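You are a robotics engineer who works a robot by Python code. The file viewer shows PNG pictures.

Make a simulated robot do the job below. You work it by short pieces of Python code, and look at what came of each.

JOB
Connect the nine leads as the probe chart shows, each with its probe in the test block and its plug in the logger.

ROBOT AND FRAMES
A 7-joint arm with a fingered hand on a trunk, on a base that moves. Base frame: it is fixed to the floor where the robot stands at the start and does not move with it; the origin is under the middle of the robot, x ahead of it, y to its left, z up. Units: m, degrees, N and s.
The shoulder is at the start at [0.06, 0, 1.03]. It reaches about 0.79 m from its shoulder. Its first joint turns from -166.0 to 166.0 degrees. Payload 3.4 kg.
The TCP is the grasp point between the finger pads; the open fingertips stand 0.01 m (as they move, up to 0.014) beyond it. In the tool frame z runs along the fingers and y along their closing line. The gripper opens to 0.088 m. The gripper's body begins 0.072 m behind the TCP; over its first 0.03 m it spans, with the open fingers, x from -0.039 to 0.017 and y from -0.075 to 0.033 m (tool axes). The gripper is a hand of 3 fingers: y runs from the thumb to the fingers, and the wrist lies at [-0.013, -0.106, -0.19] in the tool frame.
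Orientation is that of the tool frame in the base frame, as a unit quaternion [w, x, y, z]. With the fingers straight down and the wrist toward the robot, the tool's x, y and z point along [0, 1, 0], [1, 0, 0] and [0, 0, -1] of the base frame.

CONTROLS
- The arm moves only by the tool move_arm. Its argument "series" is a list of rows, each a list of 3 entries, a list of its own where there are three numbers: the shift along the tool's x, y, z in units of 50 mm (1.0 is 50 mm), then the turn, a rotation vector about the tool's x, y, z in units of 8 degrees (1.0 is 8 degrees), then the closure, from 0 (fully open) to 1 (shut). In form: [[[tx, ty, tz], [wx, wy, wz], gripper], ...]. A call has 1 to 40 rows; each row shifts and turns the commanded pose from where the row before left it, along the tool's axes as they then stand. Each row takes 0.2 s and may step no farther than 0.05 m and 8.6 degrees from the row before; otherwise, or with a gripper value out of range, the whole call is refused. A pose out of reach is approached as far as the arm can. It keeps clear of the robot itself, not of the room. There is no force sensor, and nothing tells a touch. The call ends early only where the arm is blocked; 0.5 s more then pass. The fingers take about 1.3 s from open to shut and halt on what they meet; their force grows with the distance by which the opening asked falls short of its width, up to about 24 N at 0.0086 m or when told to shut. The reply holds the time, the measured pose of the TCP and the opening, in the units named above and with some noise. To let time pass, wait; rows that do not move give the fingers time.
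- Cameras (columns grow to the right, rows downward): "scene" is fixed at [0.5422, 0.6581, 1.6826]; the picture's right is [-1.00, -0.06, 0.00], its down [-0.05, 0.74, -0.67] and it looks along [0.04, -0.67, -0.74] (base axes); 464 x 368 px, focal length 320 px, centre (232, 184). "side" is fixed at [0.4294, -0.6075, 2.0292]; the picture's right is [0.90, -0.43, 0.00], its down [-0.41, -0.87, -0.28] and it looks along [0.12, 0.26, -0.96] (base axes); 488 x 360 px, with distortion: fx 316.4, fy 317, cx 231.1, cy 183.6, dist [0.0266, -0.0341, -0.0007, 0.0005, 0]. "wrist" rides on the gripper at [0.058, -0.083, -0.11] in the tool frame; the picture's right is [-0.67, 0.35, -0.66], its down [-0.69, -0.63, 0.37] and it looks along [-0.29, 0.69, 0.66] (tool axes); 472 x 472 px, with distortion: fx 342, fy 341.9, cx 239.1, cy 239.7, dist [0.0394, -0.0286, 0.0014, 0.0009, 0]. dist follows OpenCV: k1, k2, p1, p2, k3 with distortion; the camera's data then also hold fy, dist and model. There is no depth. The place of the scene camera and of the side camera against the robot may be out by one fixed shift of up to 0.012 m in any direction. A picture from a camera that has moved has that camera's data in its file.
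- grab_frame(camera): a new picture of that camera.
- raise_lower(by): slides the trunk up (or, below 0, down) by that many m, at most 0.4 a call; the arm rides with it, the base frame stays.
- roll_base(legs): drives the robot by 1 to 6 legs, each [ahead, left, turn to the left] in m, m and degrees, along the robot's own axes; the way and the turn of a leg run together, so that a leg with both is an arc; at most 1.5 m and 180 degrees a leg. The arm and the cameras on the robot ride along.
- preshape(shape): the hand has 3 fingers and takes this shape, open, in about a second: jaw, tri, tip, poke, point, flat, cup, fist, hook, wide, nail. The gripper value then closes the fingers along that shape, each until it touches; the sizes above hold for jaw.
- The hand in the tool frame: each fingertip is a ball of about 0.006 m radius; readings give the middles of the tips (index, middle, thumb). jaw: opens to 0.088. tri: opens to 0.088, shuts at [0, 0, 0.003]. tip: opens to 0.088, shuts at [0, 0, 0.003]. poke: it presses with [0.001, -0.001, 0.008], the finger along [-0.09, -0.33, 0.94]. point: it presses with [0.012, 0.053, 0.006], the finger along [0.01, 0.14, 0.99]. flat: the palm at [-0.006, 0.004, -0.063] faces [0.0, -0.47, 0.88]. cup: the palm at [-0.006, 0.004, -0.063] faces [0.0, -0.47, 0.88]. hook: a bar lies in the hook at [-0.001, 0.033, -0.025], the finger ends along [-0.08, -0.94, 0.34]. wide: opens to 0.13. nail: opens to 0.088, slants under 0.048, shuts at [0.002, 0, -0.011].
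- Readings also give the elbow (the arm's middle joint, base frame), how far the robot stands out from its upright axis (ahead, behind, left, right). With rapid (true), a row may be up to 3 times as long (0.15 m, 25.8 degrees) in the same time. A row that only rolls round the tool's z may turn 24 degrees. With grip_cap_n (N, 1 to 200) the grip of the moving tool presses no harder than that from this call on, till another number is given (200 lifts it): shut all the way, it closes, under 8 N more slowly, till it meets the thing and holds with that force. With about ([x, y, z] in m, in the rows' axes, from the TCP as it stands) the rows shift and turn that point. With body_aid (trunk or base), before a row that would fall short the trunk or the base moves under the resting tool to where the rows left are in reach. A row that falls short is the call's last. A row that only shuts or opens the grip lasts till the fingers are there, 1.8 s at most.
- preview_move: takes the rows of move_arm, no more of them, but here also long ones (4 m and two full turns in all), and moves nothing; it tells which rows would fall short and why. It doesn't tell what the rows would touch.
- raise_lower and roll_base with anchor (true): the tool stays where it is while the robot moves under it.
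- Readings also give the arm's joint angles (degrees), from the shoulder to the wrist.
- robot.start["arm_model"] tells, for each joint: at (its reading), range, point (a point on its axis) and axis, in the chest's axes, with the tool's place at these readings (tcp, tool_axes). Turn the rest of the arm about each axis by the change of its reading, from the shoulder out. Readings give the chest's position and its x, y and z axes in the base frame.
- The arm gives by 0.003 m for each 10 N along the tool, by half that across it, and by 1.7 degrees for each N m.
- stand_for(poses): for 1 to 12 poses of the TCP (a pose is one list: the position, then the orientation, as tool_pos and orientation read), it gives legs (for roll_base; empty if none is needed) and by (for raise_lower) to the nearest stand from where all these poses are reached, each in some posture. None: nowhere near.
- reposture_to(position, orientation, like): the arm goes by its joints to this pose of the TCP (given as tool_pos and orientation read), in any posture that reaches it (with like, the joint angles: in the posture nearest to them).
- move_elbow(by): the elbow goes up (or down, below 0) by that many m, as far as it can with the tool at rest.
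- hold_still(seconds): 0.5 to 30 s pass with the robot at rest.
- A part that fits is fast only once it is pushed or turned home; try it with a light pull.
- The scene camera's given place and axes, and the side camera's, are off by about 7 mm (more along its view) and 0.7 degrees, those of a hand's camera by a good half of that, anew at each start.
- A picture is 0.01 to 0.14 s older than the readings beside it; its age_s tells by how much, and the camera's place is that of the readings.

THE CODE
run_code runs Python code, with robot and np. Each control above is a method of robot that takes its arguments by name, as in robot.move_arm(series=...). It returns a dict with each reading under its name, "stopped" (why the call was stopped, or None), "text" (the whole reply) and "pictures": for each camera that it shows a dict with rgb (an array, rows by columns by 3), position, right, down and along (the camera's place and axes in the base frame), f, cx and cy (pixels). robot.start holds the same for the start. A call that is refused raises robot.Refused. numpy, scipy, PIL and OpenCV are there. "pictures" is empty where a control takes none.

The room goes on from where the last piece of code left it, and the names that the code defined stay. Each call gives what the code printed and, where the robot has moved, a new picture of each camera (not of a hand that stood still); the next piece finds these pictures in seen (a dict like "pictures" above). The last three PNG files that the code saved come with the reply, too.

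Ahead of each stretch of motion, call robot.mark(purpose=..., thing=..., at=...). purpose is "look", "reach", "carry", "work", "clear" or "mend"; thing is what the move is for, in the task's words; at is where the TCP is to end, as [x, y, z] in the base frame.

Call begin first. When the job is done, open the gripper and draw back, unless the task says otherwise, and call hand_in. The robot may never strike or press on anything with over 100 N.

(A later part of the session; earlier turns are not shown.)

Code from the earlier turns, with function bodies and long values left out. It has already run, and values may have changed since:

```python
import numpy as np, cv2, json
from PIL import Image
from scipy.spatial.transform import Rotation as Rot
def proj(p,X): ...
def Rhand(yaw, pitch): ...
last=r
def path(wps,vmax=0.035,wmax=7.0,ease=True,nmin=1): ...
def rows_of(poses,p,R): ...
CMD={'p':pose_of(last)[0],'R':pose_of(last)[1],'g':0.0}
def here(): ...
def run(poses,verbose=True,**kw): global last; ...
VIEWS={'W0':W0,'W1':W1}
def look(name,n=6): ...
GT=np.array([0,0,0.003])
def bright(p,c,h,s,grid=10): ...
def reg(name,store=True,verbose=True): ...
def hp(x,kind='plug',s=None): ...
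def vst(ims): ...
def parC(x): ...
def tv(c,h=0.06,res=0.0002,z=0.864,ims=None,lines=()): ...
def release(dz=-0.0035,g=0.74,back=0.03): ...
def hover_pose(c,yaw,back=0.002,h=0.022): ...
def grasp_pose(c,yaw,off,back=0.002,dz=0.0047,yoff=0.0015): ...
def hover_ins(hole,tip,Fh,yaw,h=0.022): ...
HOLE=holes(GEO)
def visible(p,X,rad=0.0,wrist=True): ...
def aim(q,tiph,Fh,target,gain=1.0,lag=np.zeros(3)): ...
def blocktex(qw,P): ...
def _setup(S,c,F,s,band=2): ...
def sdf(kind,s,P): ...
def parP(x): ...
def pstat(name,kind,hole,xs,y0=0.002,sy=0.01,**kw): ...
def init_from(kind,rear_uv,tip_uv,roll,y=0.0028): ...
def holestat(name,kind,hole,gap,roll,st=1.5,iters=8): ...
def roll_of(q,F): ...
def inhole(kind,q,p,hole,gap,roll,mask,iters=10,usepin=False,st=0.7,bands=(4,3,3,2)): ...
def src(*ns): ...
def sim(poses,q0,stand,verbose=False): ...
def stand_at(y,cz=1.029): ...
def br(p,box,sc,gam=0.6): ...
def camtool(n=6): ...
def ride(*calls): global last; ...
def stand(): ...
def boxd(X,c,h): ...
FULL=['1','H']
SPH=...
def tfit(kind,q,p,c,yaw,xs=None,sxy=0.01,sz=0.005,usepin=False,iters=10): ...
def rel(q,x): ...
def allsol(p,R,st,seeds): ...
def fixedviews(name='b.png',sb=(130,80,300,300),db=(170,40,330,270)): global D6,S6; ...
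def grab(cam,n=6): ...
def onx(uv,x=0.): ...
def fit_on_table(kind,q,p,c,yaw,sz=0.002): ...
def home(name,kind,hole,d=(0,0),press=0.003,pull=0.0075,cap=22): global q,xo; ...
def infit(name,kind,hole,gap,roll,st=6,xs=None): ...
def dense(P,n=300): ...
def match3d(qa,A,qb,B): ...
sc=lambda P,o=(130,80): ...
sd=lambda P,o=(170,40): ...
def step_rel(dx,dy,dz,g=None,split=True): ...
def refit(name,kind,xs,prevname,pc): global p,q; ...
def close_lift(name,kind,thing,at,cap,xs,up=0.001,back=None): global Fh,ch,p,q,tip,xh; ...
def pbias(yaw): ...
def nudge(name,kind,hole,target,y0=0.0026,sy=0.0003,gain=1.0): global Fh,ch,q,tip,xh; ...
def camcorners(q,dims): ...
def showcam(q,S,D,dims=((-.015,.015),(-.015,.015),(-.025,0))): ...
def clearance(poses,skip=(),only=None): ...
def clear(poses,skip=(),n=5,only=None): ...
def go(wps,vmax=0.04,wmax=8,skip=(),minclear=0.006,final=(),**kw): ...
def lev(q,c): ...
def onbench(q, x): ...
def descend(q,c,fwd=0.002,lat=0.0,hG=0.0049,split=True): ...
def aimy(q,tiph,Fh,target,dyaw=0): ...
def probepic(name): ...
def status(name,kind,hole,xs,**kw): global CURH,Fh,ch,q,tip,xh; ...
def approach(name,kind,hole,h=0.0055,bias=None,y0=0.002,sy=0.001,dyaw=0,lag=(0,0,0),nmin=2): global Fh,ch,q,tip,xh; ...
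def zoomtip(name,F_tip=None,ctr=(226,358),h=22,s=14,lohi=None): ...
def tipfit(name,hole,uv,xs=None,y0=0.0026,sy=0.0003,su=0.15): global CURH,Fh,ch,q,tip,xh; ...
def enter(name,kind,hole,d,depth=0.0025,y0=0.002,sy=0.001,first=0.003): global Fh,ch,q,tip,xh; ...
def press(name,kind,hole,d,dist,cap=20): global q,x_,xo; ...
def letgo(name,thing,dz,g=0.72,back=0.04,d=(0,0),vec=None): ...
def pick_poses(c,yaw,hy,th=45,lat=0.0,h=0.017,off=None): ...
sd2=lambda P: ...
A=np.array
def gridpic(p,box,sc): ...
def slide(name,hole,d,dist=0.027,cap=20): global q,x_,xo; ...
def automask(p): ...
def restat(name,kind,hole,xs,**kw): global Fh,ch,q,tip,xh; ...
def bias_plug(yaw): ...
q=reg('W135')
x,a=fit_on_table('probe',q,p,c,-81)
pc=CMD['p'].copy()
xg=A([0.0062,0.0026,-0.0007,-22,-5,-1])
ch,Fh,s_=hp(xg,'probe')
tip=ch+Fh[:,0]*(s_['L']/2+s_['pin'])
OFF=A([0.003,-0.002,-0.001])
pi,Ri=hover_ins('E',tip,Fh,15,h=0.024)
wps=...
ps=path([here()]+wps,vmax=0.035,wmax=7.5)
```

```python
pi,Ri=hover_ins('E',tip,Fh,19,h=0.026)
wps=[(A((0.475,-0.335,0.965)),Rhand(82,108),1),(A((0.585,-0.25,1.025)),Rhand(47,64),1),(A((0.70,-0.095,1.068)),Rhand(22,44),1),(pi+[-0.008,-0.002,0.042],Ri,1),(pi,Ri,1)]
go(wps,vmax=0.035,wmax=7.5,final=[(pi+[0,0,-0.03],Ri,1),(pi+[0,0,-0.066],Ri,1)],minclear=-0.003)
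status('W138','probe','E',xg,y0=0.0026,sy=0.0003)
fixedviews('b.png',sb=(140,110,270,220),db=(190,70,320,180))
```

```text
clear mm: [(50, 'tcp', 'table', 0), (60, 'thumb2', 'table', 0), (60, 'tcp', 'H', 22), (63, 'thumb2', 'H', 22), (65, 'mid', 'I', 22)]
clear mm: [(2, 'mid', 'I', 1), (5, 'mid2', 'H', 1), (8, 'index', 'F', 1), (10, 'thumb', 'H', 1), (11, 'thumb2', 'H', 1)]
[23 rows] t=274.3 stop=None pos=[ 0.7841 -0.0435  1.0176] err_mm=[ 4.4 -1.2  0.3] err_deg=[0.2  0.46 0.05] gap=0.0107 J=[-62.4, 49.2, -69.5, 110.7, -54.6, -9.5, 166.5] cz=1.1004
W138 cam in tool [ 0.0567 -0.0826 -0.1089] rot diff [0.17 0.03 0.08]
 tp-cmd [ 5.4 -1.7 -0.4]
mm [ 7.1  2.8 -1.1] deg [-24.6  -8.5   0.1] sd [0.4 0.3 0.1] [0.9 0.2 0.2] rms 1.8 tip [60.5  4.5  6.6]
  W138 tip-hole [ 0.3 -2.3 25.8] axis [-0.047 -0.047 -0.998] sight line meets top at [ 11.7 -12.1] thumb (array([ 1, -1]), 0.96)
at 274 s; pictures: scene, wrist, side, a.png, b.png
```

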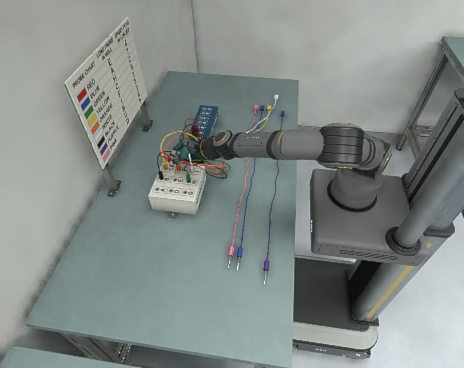

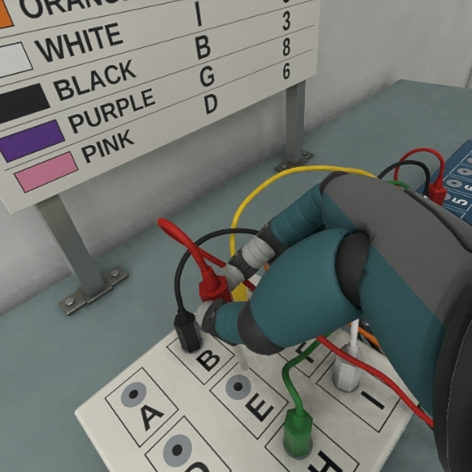

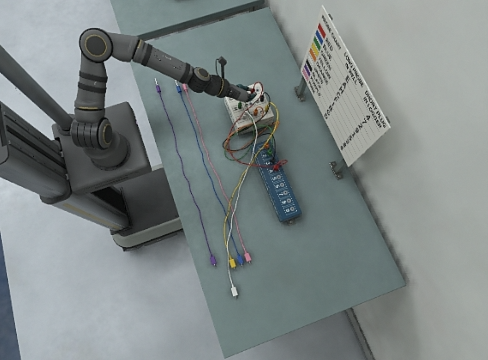

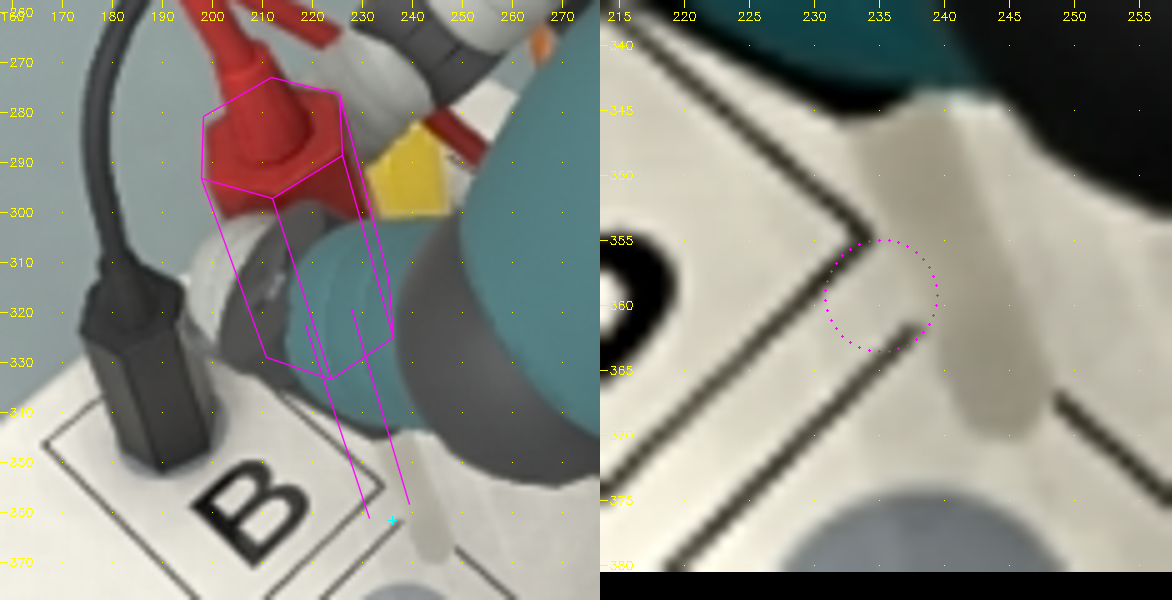

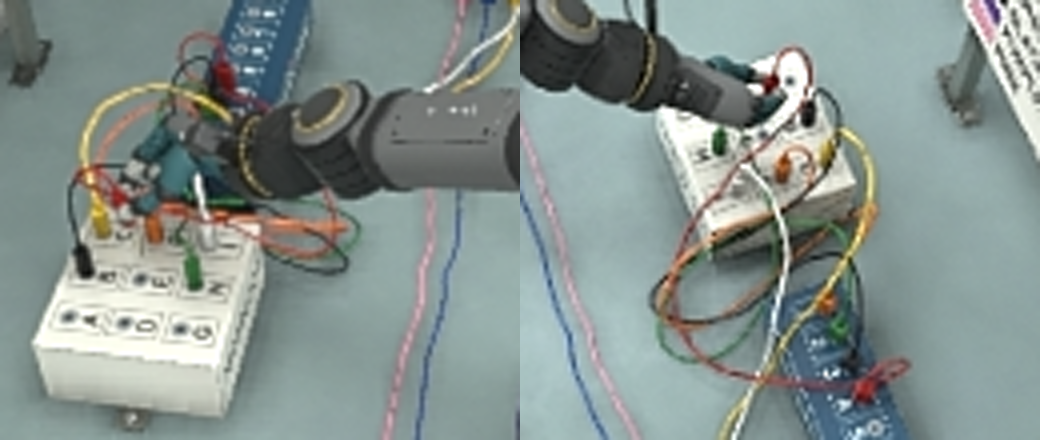

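```python
tipfit('W138','E',A([243.8,366.2]),xs=A([0.0062,0.0026,-0.0007,-22,-16,-1]))
Image.fromarray(bright(VIEWS['W138'],(225,320),70,7)).save('b.png')
```

```text
mm [7.6 2.6 0.1] deg [-27.8 -13.5  -4.1] rms 1.48 tip-hole [-6.7 -2.  25.7] axis [-0.155 -0.037 -0.987] sight [  3.8 -11.7]
at 274 s; pictures: a.png, b.png
```

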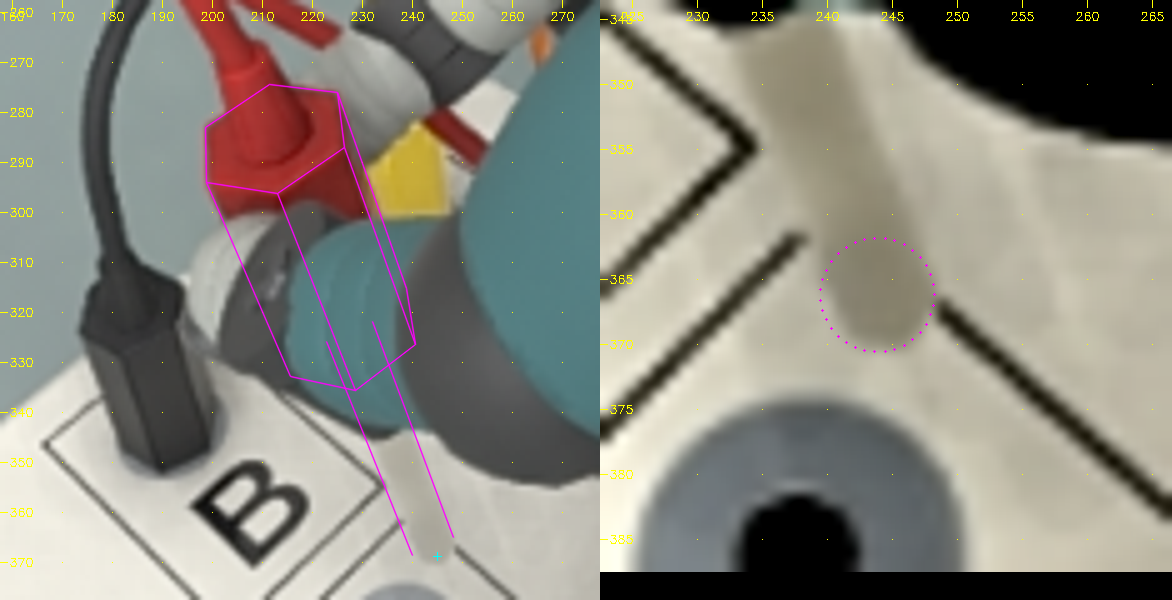

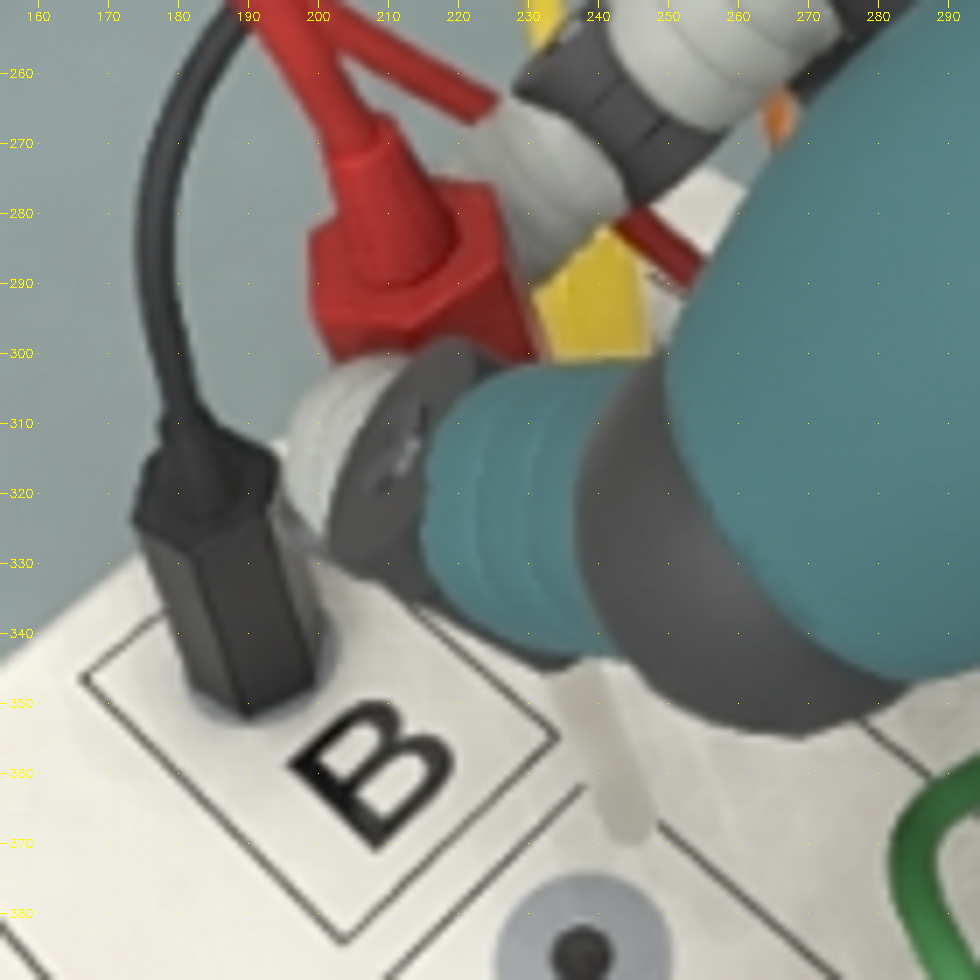

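```python
approach('W139','probe','E',h=0.006,bias=pbias(19),y0=0.0026,sy=0.0003,lag=(-0.0015,0,0),nmin=3)
```

```text
[3 rows] t=275.4 stop=None pos=[ 0.7832 -0.0438  0.9966] err_mm=[ 6.  -1.8 -1. ] err_deg=[ 0.19  0.2  -0.25] gap=0.0107 J=[-67.5, 69.3, -76.1, 115.2, -26.9, -23.1, 163.1] cz=1.1008
W139 cam in tool [ 0.0589 -0.0834 -0.109 ] rot diff [-0.01  0.12  0.04]
 tp-cmd [ 6.4 -1.6 -1.1]
mm [7.8 2.7 0.3] deg [-28.9 -14.2  -4. ] sd [0.4 0.3 0.1] [0.7 0.1 0.3] rms 1.51 tip [60.   2.4 13.9]
  W139 tip-hole [1.1 0.2 5.2] axis [-0.009 -0.008 -1.   ] sight line meets top at [ 4.1 -1.7] thumb (array([ 1, -1]), 0.95)
at 275 s; pictures: scene, wrist, side, a.png
```

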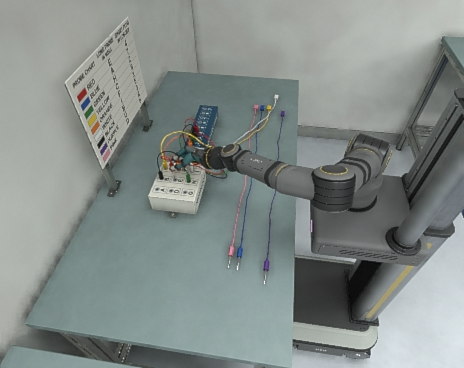

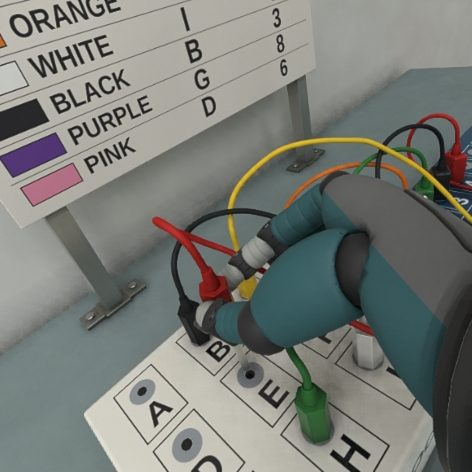

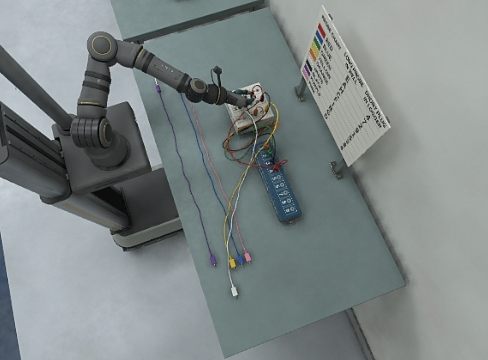

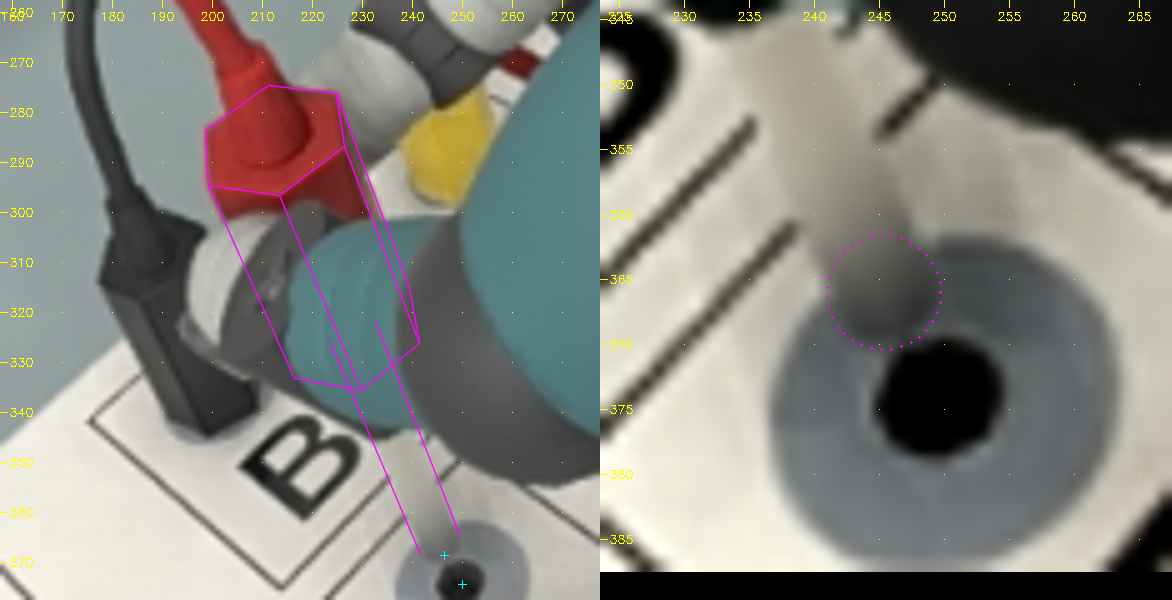

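```python
robot.mark(purpose='work',thing='red probe into well E',at=list(CMD['p']+[0,0,-0.047]))
enter('W140','probe','E',(-0.0011,0.0002),depth=0.0045,y0=0.0026,sy=0.0003)
```

```text
[3 rows] t=276.4 stop=None pos=[ 0.7817 -0.0432  0.985 ] err_mm=[ 5.6 -1.4 -3. ] err_deg=[ 0.21  0.46 -0.34] gap=0.0107 J=[-66.8, 68.6, -73.8, 115.6, -21.1, -22.9, 157.0] cz=1.1006
W140 cam in tool [ 0.0588 -0.0818 -0.1112] rot diff [ 0.08 -0.    0.21]
 tp-cmd [ 5.5 -1.9 -2. ]
mm [7.4 2.7 0.1] deg [-29.3 -13.2  -2.8] sd [0.4 0.3 0.1] [0.7 0.1 0.2] rms 1.51 tip [59.9  3.3 12.5]
  W140 tip-hole [ 0.5 -0.3 -5. ] axis [ 0.016 -0.016 -1.   ] sight line meets top at [-2.5  1.6] thumb (array([ 1, -1]), 0.95)
at 276 s; pictures: scene, wrist, side, a.png
```

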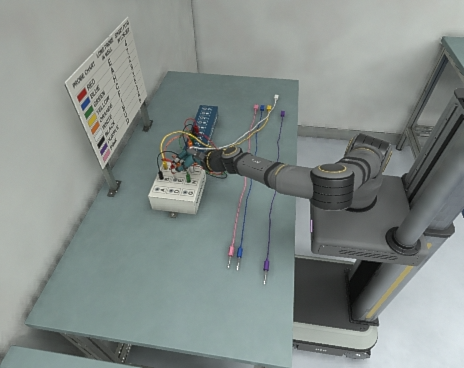

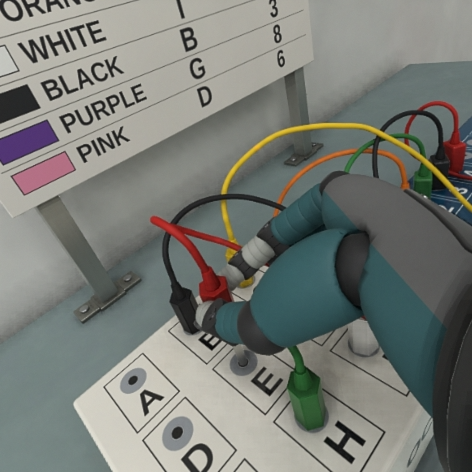

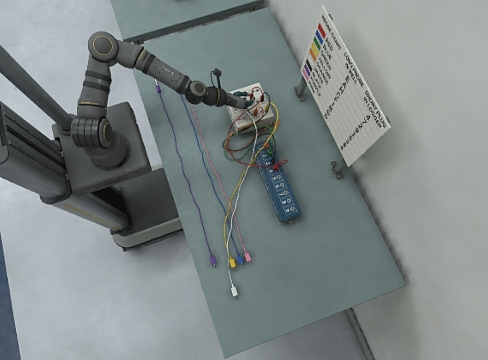

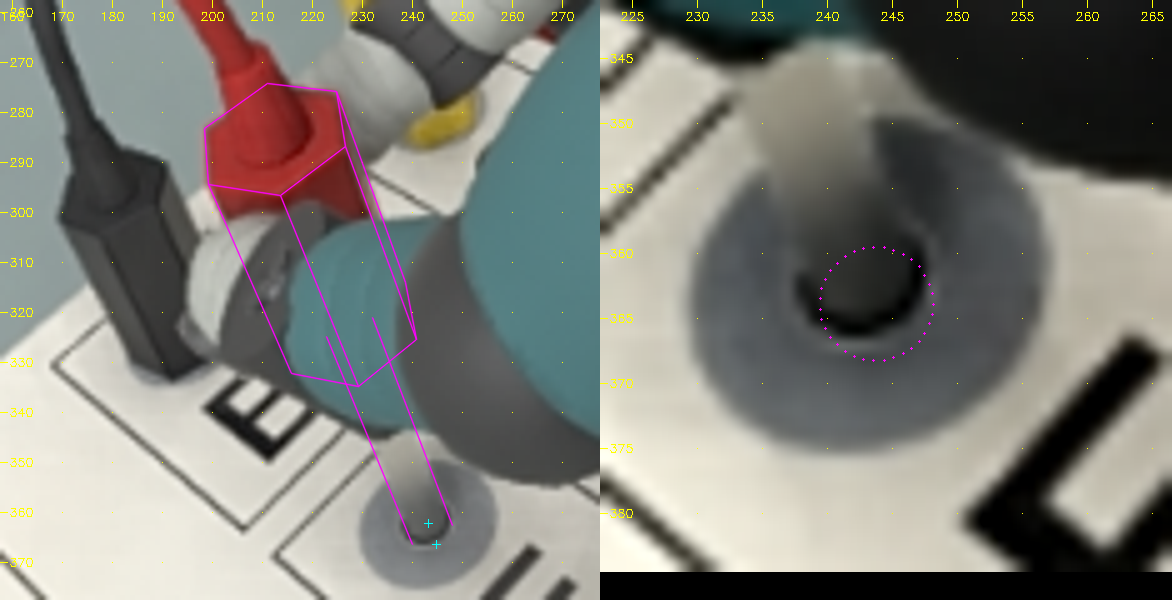

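```python
def pivot_poses(p0,R0,deg,n,dz=0.0,g=1):
    G=p0+R0@GT; o=[]
    for k in range(1,n+1):
        f=[0.25,0.65,1][k-1] if n==3 else k/n
        R=R0@Rot.from_rotvec([0,-np.radians(deg*f),0]).as_matrix(); o.append((G+[0,0,dz*f]-R@GT,R,g))
    return o
p0,R0,_=here(); d=A([0.0007,-0.0004,0]); ro=roll_of(q,Fh)
ps1=[(p0+d+[0,0,-z],R0,1) for z in(0.005,0.012,0.017)]
ps2=pivot_poses(ps1[-1][0],R0,17,3)
clear([(a+OFF,b,c) for a,b,c in ps1+ps2+[(ps2[-1][0]+[0,0,-0.023],ps2[-1][1],1)]],only=[k for k in SPH if k!='tcp'])
t=robot.preview_move(series=rows_of(ps1+ps2+[(ps2[-1][0]+[0,0,-0.023],ps2[-1][1],1)],CMD['p'],CMD['R']))['text']; print(t[:200]); assert 'every row is in reach' in t
run(ps1,grip_cap_n=18); run(ps2,grip_cap_n=7)
q,xo=holestat('W141','probe','E',0.02,ro,st=1.5); x_,c_,F_=infit('W141','probe','E',xo[2],xo[3])
```

```text
clear mm: [(5, 'mid', 'I', 6), (7, 'index', 'F', 6), (7, 'mid2', 'H', 6), (10, 'thumb', 'H', 6), (11, 'thumb2', 'H', 6)]
every row is in reach
fingertips at the last pose, as now bent (base frame): [[0.786, -0.053, 0.945], [0.744, -0.053, 0.979], [0.779, -0.032, 0.945]]
[3 rows] t=277.6 stop=None pos=[ 0.7804 -0.043   0.9705] err_mm=[ 3.6 -0.8 -0.5] err_deg=[ 0.29  0.22 -0.19] gap=0.0084 J=[-65.4, 69.1, -70.8, 115.4, -14.0, -23.4, 150.5] cz=1.1001
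[3 rows] t=278.9 stop=None pos=[ 0.78   -0.043   0.9689] err_mm=[ 2.7 -1.  -2.8] err_deg=[ 0.25  0.32 -0.4 ] gap=0.0064 J=[-54.3, 46.6, -56.8, 107.9, -35.6, -0.8, 139.7] cz=1.1005
W141 cam in tool [ 0.0582 -0.0825 -0.1089] rot diff [ 0.12 -0.05  0.  ]
 tp-cmd [ 3.5 -1.3 -2.9]
  try 15.4 1.74  try 21.2 2.27
 in hole: lateral [-0.  -0.1] gap mm 15.4 +- 0.5 roll,tilt [-132.8    1.6    1.3] rms 1.74 centre in F0 [ 8.7  5.  -3.8]
 thumb (array([ 1, -7]), 0.96)
 free tilt: lat [0.  0.1] gap 17.3 ang [-134.6   -0.5   -0.7] sd [0.9 0.5 0.5] rms 1.37 centre off axis [-0.5  0.4] in F0 [ 6.9  3.4 -3.1]
at 279 s; pictures: scene, wrist, side, a.png
```

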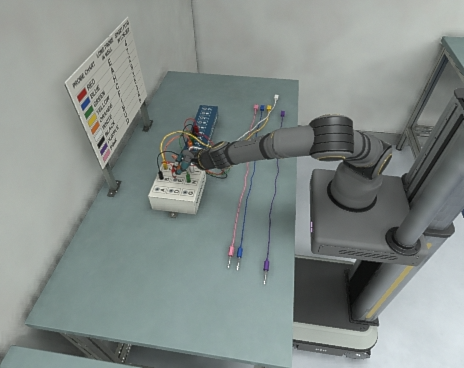

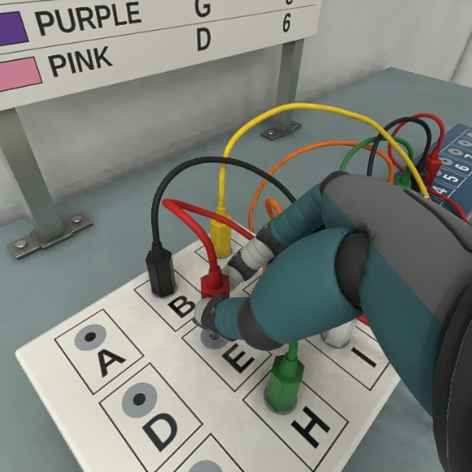

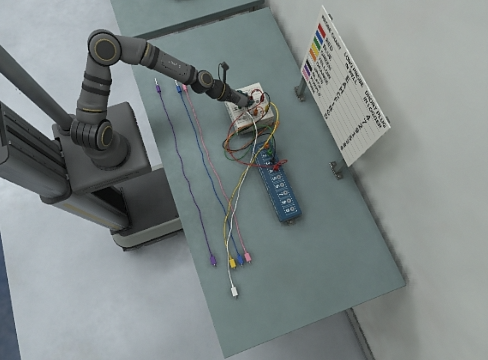

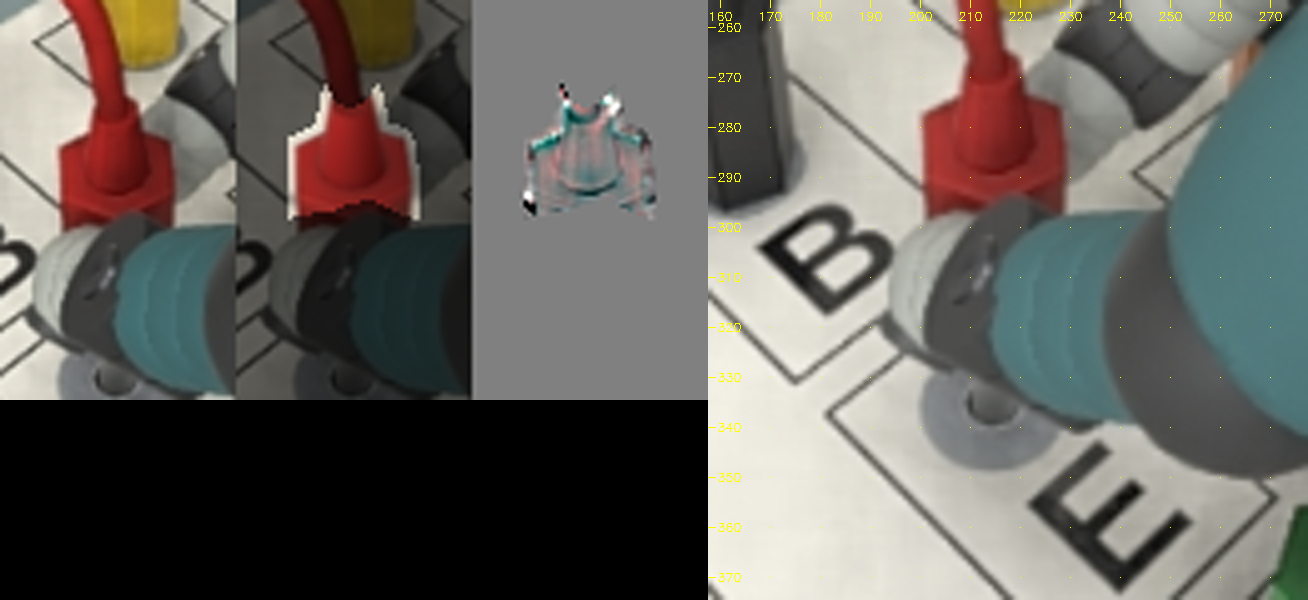

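```python
p0,R0,_=here(); r_,xx,yy=lev(q,c_); print(r_*1000,xx,yy)
fw=-xx if xx@R0[:,2]<0 else xx; ahead=(c_-(q['tp']+q['tR']@GT))@fw; print('ahead',ahead)
d=fw*(ahead+0.0008)+yy*0.0006
run([(p0,R0,0.79),(p0+d,R0,0.79)],grip_cap_n=24)
p=look('W142',8); q=reg('W142'); x_,c_,F_=infit('W142','probe','E',0.017,-134.6,st=1.0); print((c_-(q['tp']+q['tR']@GT))@fw*1000)
Image.fromarray(bright(p,(218,300),60,6)).save('a.png')
```

```text
[-2.6875  3.4645 -7.022 ] [-0.9481 -0.318   0.    ] [ 0.318  -0.9481  0.    ]
ahead 0.0026874934589970994
[2 rows] t=280.5 stop=None pos=[ 0.7838 -0.0429  0.9679] err_mm=[ 3.  -1.4 -3.8] err_deg=[ 0.35  0.34 -0.36] gap=0.018 J=[-53.2, 46.5, -55.7, 106.8, -35.7, -0.2, 139.4] cz=1.1006
W142 cam in tool [ 0.0574 -0.0842 -0.1099] rot diff [ 0.06 -0.02 -0.03]
W142 reg 17 feats {} d [ 1.4 -0.6  1.2] [ 0.    0.03 -0.03] sd [0.1 0.1 0.1] tp-cmd [ 3.7 -1.1 -2.9]
 free tilt: lat [0.1 0.2] gap 17.1 ang [-135.5   -0.2   -0.5] sd [0.6 0.4 0.3] rms 1.54 centre off axis [-0.3  0.4] in F0 [7.2 3.1 0.5]
-0.8891423321685987
at 281 s; pictures: scene, wrist, side, a.png
```

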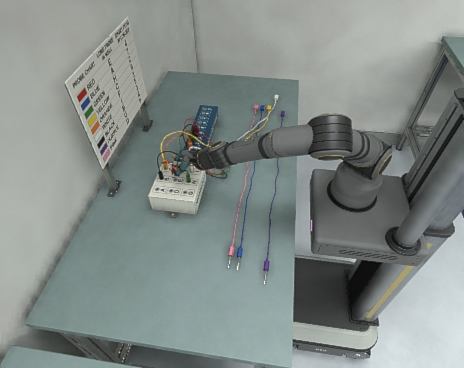

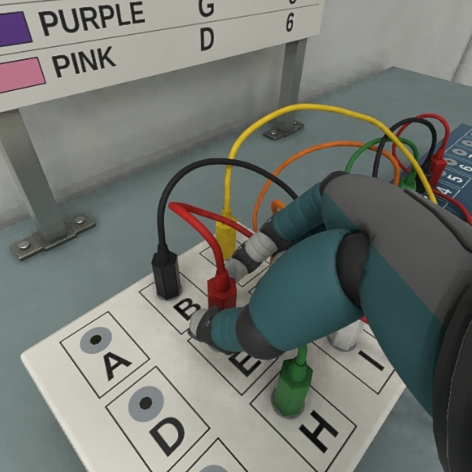

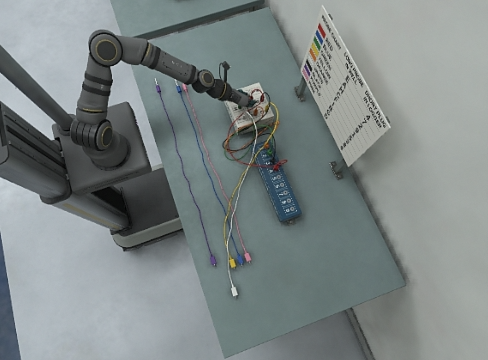

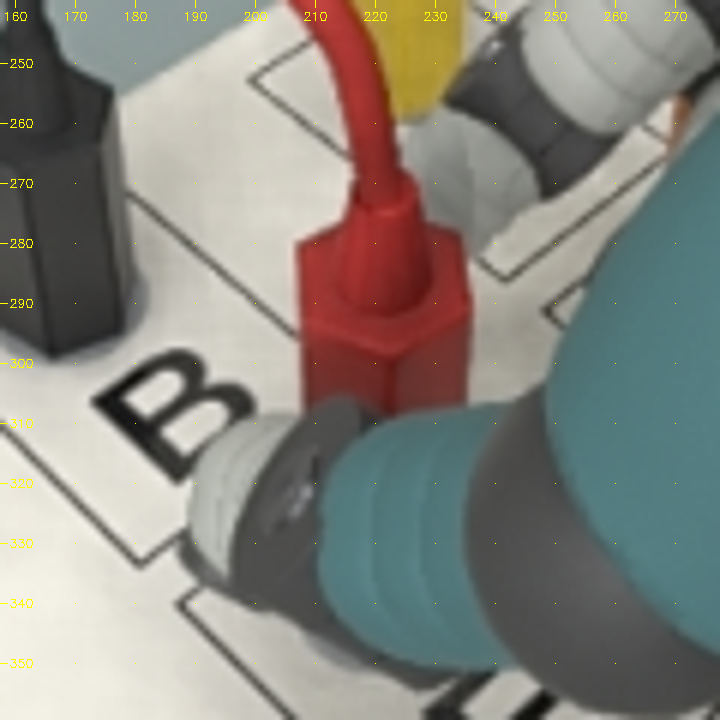

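```python
p0,R0,_=here(); run([(p0,R0,1)],grip_cap_n=24)
xo=A([0,0,0.017,-135.5,0,0.]); press('W143','probe','E',(0.0005,0.0),dist=0.0238,cap=24)
```

```text
[1 rows] t=281.6 stop=None pos=[ 0.7839 -0.0429  0.9674] err_mm=[ 3.1 -1.4 -4.3] err_deg=[ 0.29  0.48 -0.27] gap=0.0081 J=[-53.2, 46.6, -55.7, 106.7, -35.7, -0.2, 139.4] cz=1.1005
[4 rows] t=282.9 stop=None pos=[ 0.7844 -0.0421  0.9512] err_mm=[ 3.1 -0.6  3.3] err_deg=[ 0.43  0.13 -0.48] gap=0.0077 J=[-53.5, 51.1, -56.3, 106.2, -33.1, -2.6, 140.6] cz=1.0998
W143 cam in tool [ 0.0576 -0.0823 -0.1089] rot diff [ 0.06  0.02 -0.02]
 tp-cmd [ 4.4 -1.   2.9]
  try 0.9 1.43  try 1.1 1.45
 in hole: lateral [0.1 0.1] gap mm 0.9 +- 0.4 roll,tilt [-134.4   -0.5    1. ] rms 1.43 centre in F0 [5.5 3.2 1.2]
 thumb (array([ 3, -9]), 0.93)
 free tilt: lat [-0.1  0. ] gap 0.7 ang [-134.4   -0.2    1. ] sd [0.7 0.6 0.5] rms 1.44 centre off axis [0.5 0.1] in F0 [5.6 3.3 1.1]
at 283 s; pictures: scene, wrist, side, a.png
```

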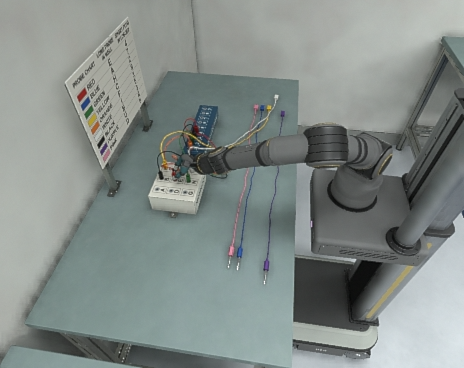

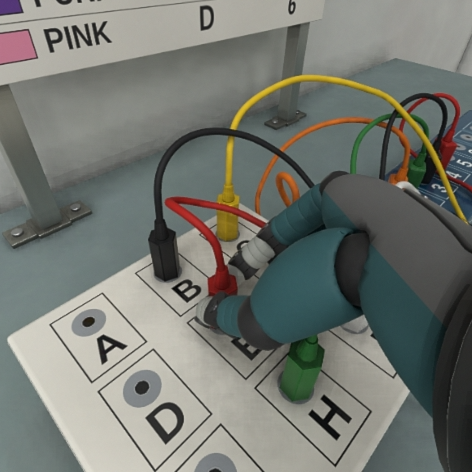

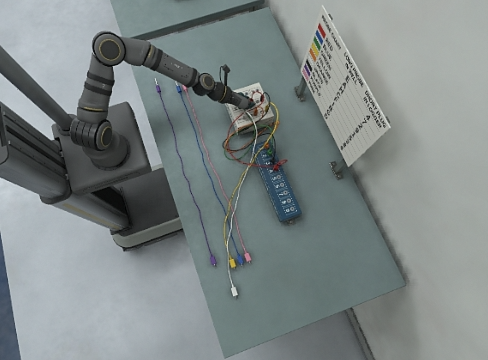

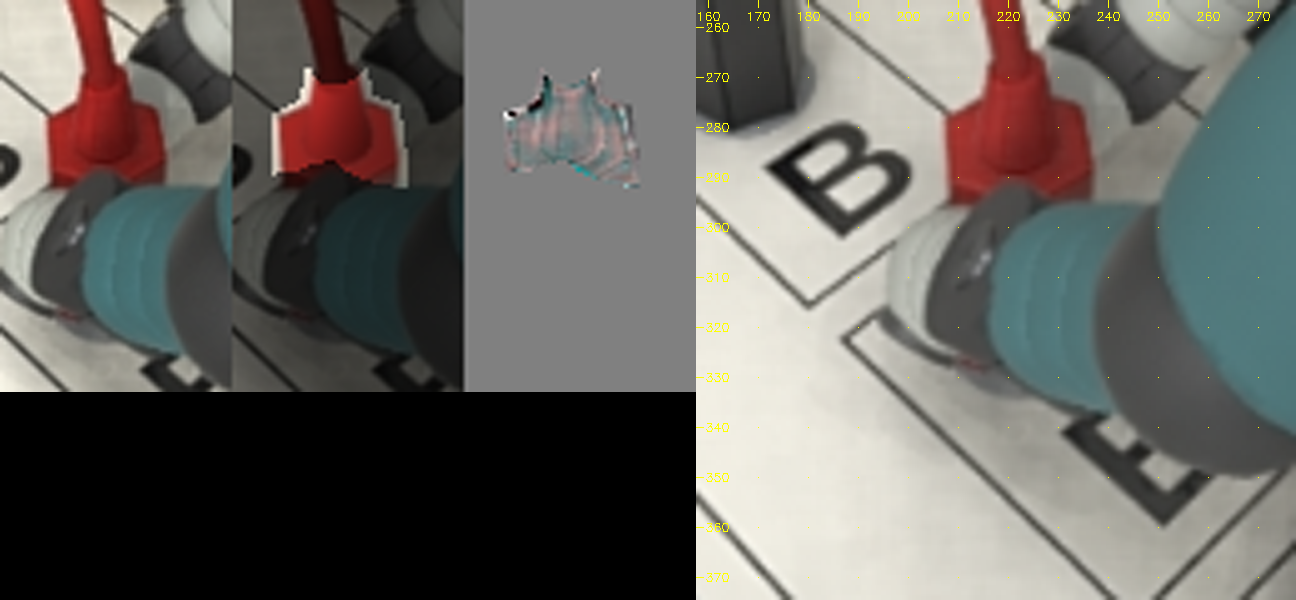

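```python
press('W144','probe','E',(-0.0002,0.0),dist=0.002,cap=24)
```

```text
[1 rows] t=283.4 stop=None pos=[ 0.7841 -0.0421  0.9498] err_mm=[ 3.  -0.6  3.9] err_deg=[ 0.41 -0.02 -0.36] gap=0.0077 J=[-53.4, 51.6, -56.4, 106.2, -32.9, -2.9, 140.7] cz=1.0999
W144 cam in tool [ 0.0594 -0.0815 -0.1083] rot diff [-0.02  0.13  0.04]
 tp-cmd [ 4.5 -1.1  3.9]
  try 0.5 1.59  try 0.5 1.6
 in hole: lateral [0.1 0. ] gap mm 0.5 +- 0.4 roll,tilt [-134.8   -0.4    1.1] rms 1.59 centre in F0 [5.  3.1 1.1]
 thumb (array([ 3, -9]), 0.94)
 free tilt: lat [-0.1 -0. ] gap -0.5 ang [-134.5    0.5    1.6] sd [0.7 0.6 0.5] rms 1.6 centre off axis [ 0.8 -0.3] in F0 [5.9 3.7 0.8]
at 283 s; pictures: scene, wrist, side, a.png
```

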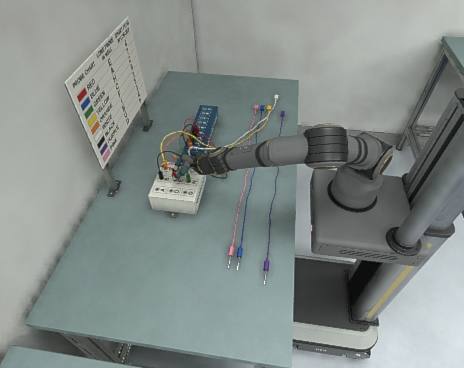

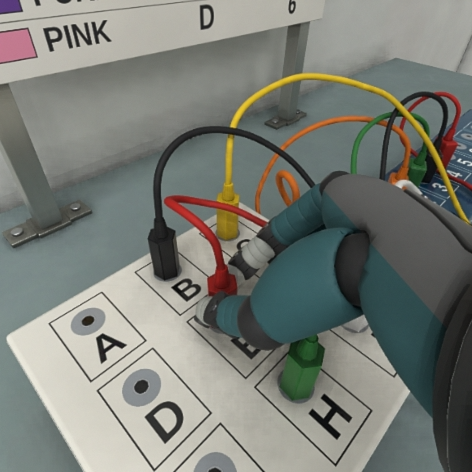

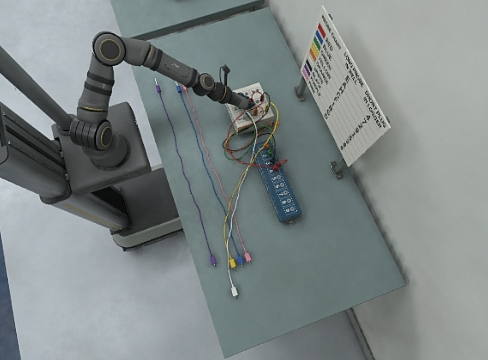

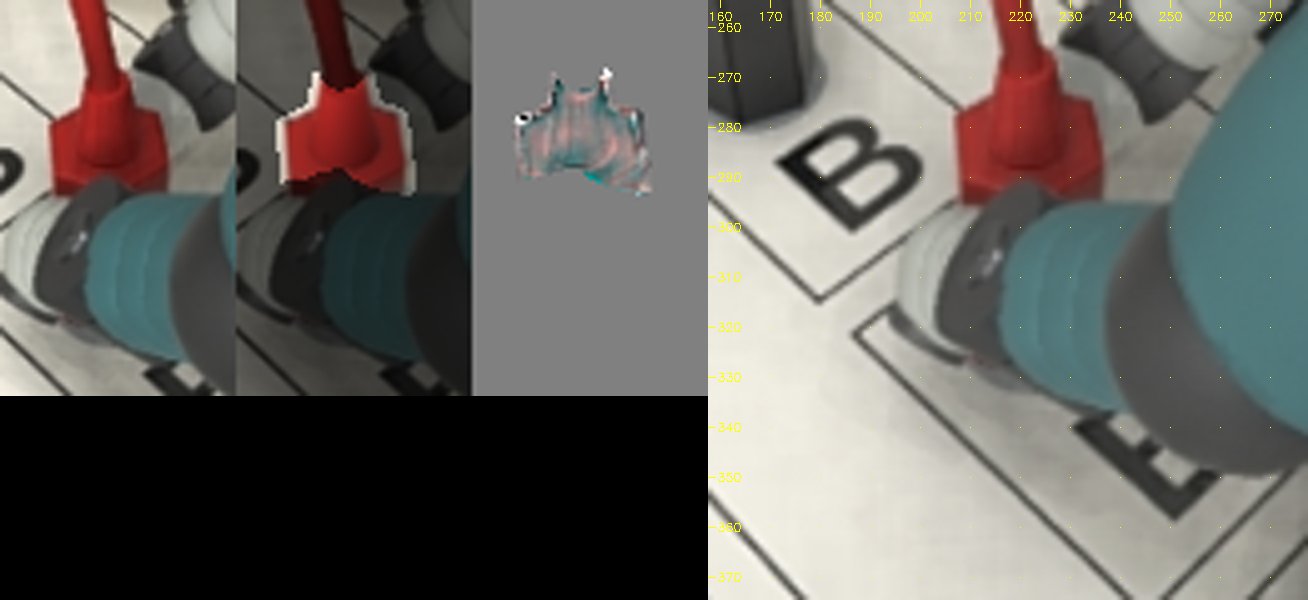

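```python
q=letgo('W145','red probe',0.006,g=0.77,vec=(-0.036,-0.010,0.062)); FULL.append('E')
for h_,r in (('E',-134.5),('H',None),('B',None),('C',None),('I',-194),('F',-195)):
    if r is None: continue
    print(h_,end=''); infit('W145','probe',h_,0.0,r,st=1.0) if h_=='E' else print()
u=proj(q,HOLE['E']+[0,0,0.012])[0]; Image.fromarray(bright(VIEWS['W145'],u+[25,0],110,5)).save('a.png')
fixedviews('b.png',sb=(130,70,310,300),db=(150,80,330,310))
```

```text
[6 rows] t=285.7 stop=None pos=[ 0.7492 -0.0517  1.0125] err_mm=[ 4.1 -0.2 -1.4] err_deg=[ 0.33  0.23 -0.26] gap=0.0218 J=[-61.2, 35.0, -63.5, 115.5, -37.0, 1.7, 133.2] cz=1.0995
W145 cam in tool [ 0.0593 -0.0817 -0.1111] rot diff [-0.03  0.13 -0.05]
W145 reg 18 feats {} d [ 0.1  0.9 -0.5] [ 0.04  0.02 -0.04] sd [0.1 0.1 0.2] tp-cmd [ 4.5 -0.7 -0.3]
E free tilt: lat [-0.3  0.5] gap -0.5 ang [-133.2    0.4    1.2] sd [0.7 0.3 0.4] rms 1.53 centre off axis [0.4 0.3] in F0 [ 67.7   4.9 -39.6]
I
F
at 286 s; pictures: scene, wrist, side, a.png, b.png
```

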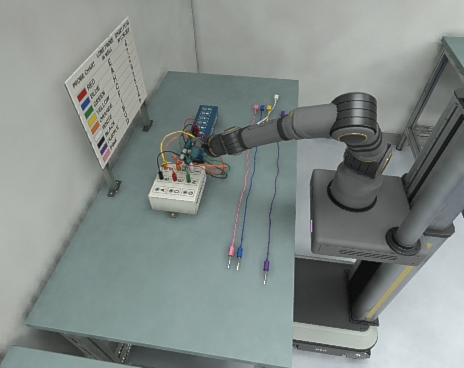

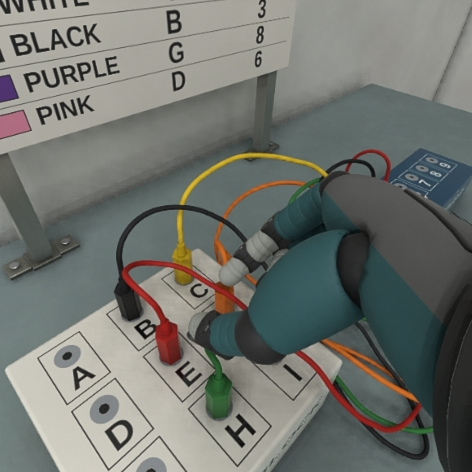

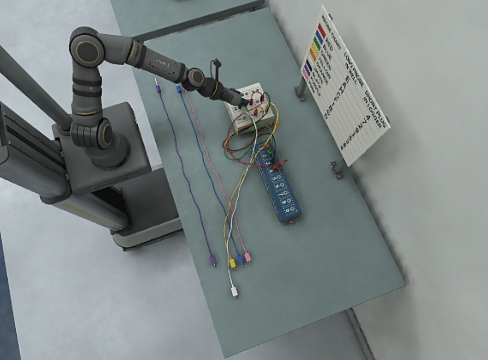

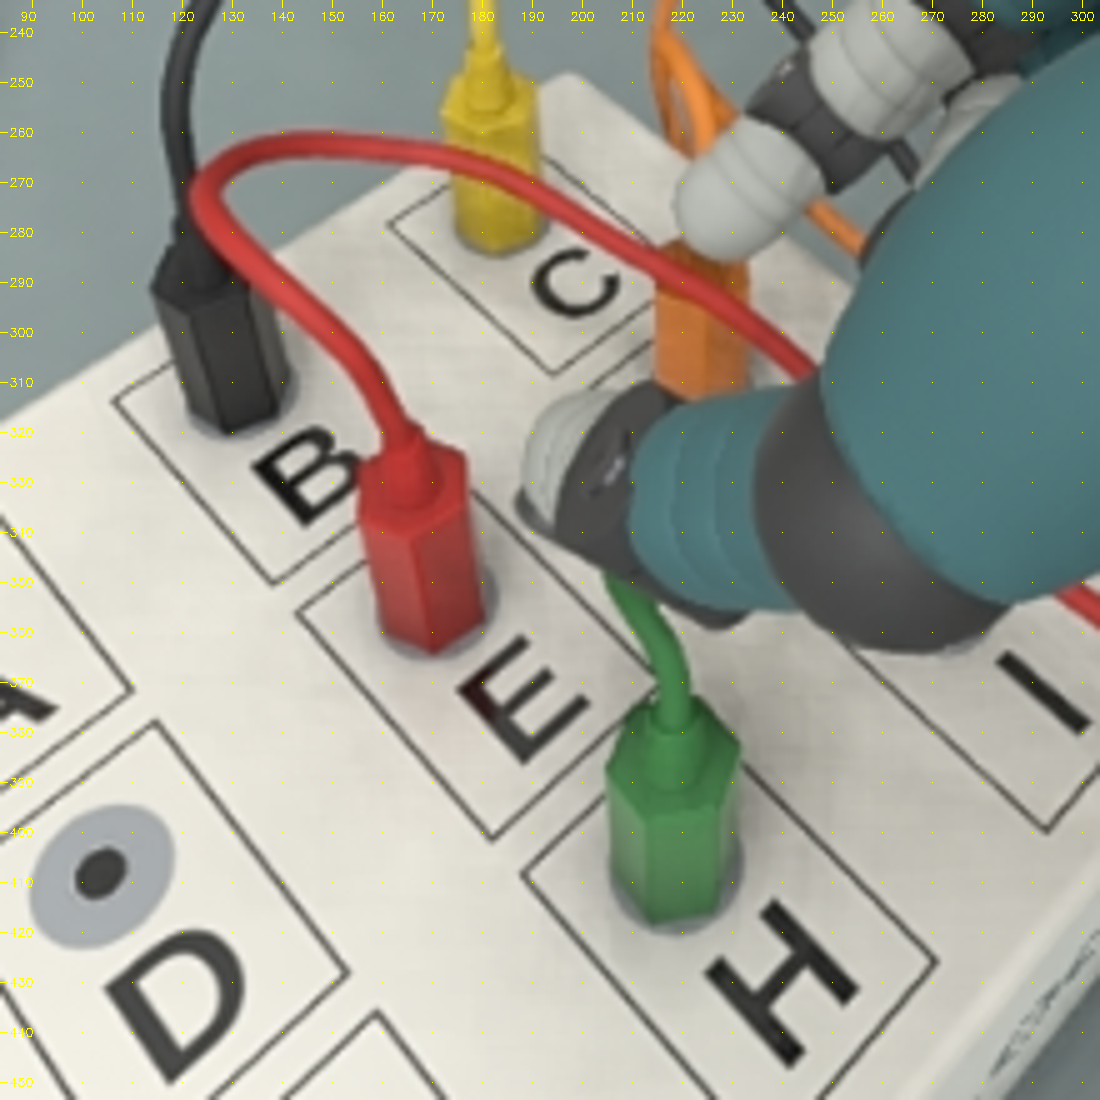

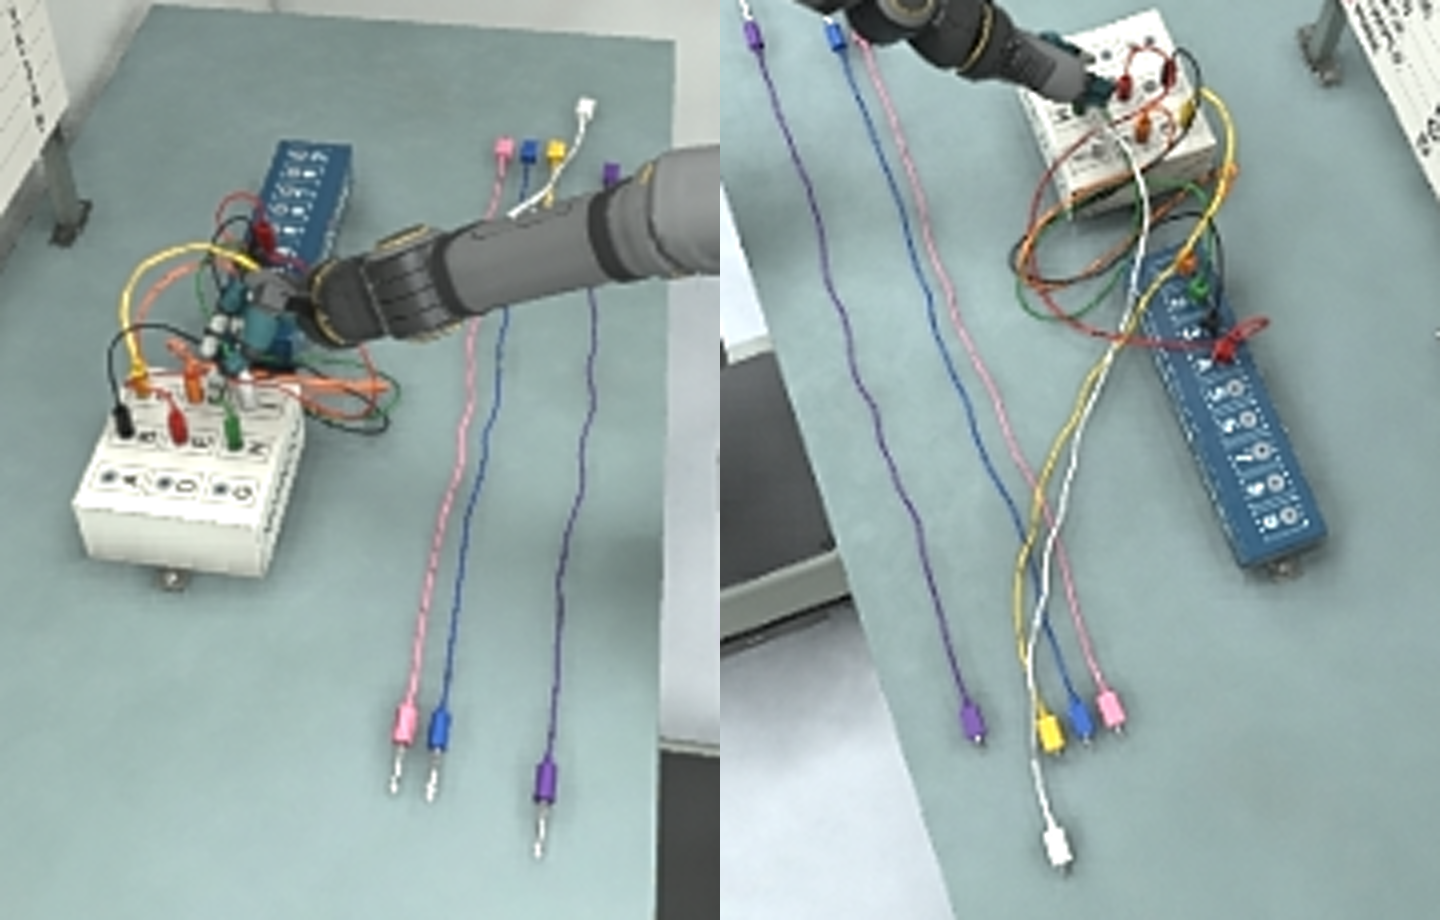

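```python
c=A([0.4305,-0.648]); OFF=A([0.001,-0.002,-0.002])
ph,pg,Rg=pick_poses(c,-97,-97,lat=0.0,h=0.018)
robot.mark(purpose='reach',thing='white plug',at=list(pg))
go([(A((0.69,-0.14,1.035)),Rhand(26,53),0.75),(A((0.575,-0.44,0.995)),Rhand(55,85),0.72),(ph+[0.012,0.025,0.03],Rg,0.72),(ph,Rg,0.72)],vmax=0.045,final=[(pg,Rg,0.72)],minclear=0.001,grip_cap_n=15)
p=look('W146',10); q=reg('W146'); x,a=fit_on_table('plug',q,p,c,-97); print(lev(q,x)[0]*1000,last['fingertips'])
Image.fromarray(vst([a,bright(p,(210,320),80,5)])).save('a.png')
```

```text
clear mm: [(19, 'tcp', 'table', 18), (30, 'thumb2', 'table', 18), (38, 'index', 'table', 18), (43, 'thumb', 'table', 18), (49, 'mid2', 'table', 18)]
clear mm: [(12, 'thumb2', 'table', 0), (20, 'index', 'table', 0), (25, 'thumb', 'table', 0), (31, 'mid2', 'table', 0), (33, 'mid', 'table', 0)]
[19 rows] t=291.4 stop=None pos=[ 0.431  -0.6378  0.8836] err_mm=[ 0.6  1.1 -3.5] err_deg=[ 0.22  0.53 -0.16] gap=0.0254 J=[99.8, 74.3, 52.0, 67.4, -58.5, 8.5, -58.5] cz=1.1003
W146 cam in tool [ 0.0577 -0.0813 -0.1092] rot diff [-0.01  0.01  0.14]
W146 no features; tp-cmd [ 2.2  0.2 -4. ]
edge [  0.4309  -0.6497   0.8653 -98.4847] 0.11 59  photo [  0.4317  -0.6505   0.8645 -98.6438] sd [0.0004 0.0007 0.0003 0.2434] rms 1.29
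[  9.6374   0.6509 -16.5014] [[0.0004, 0.0182, 0.0032], [-0.0078, -0.0029, -0.0389], [-0.0002, -0.0192, 0.0022]]
at 291 s; pictures: scene, wrist, side, a.png
```

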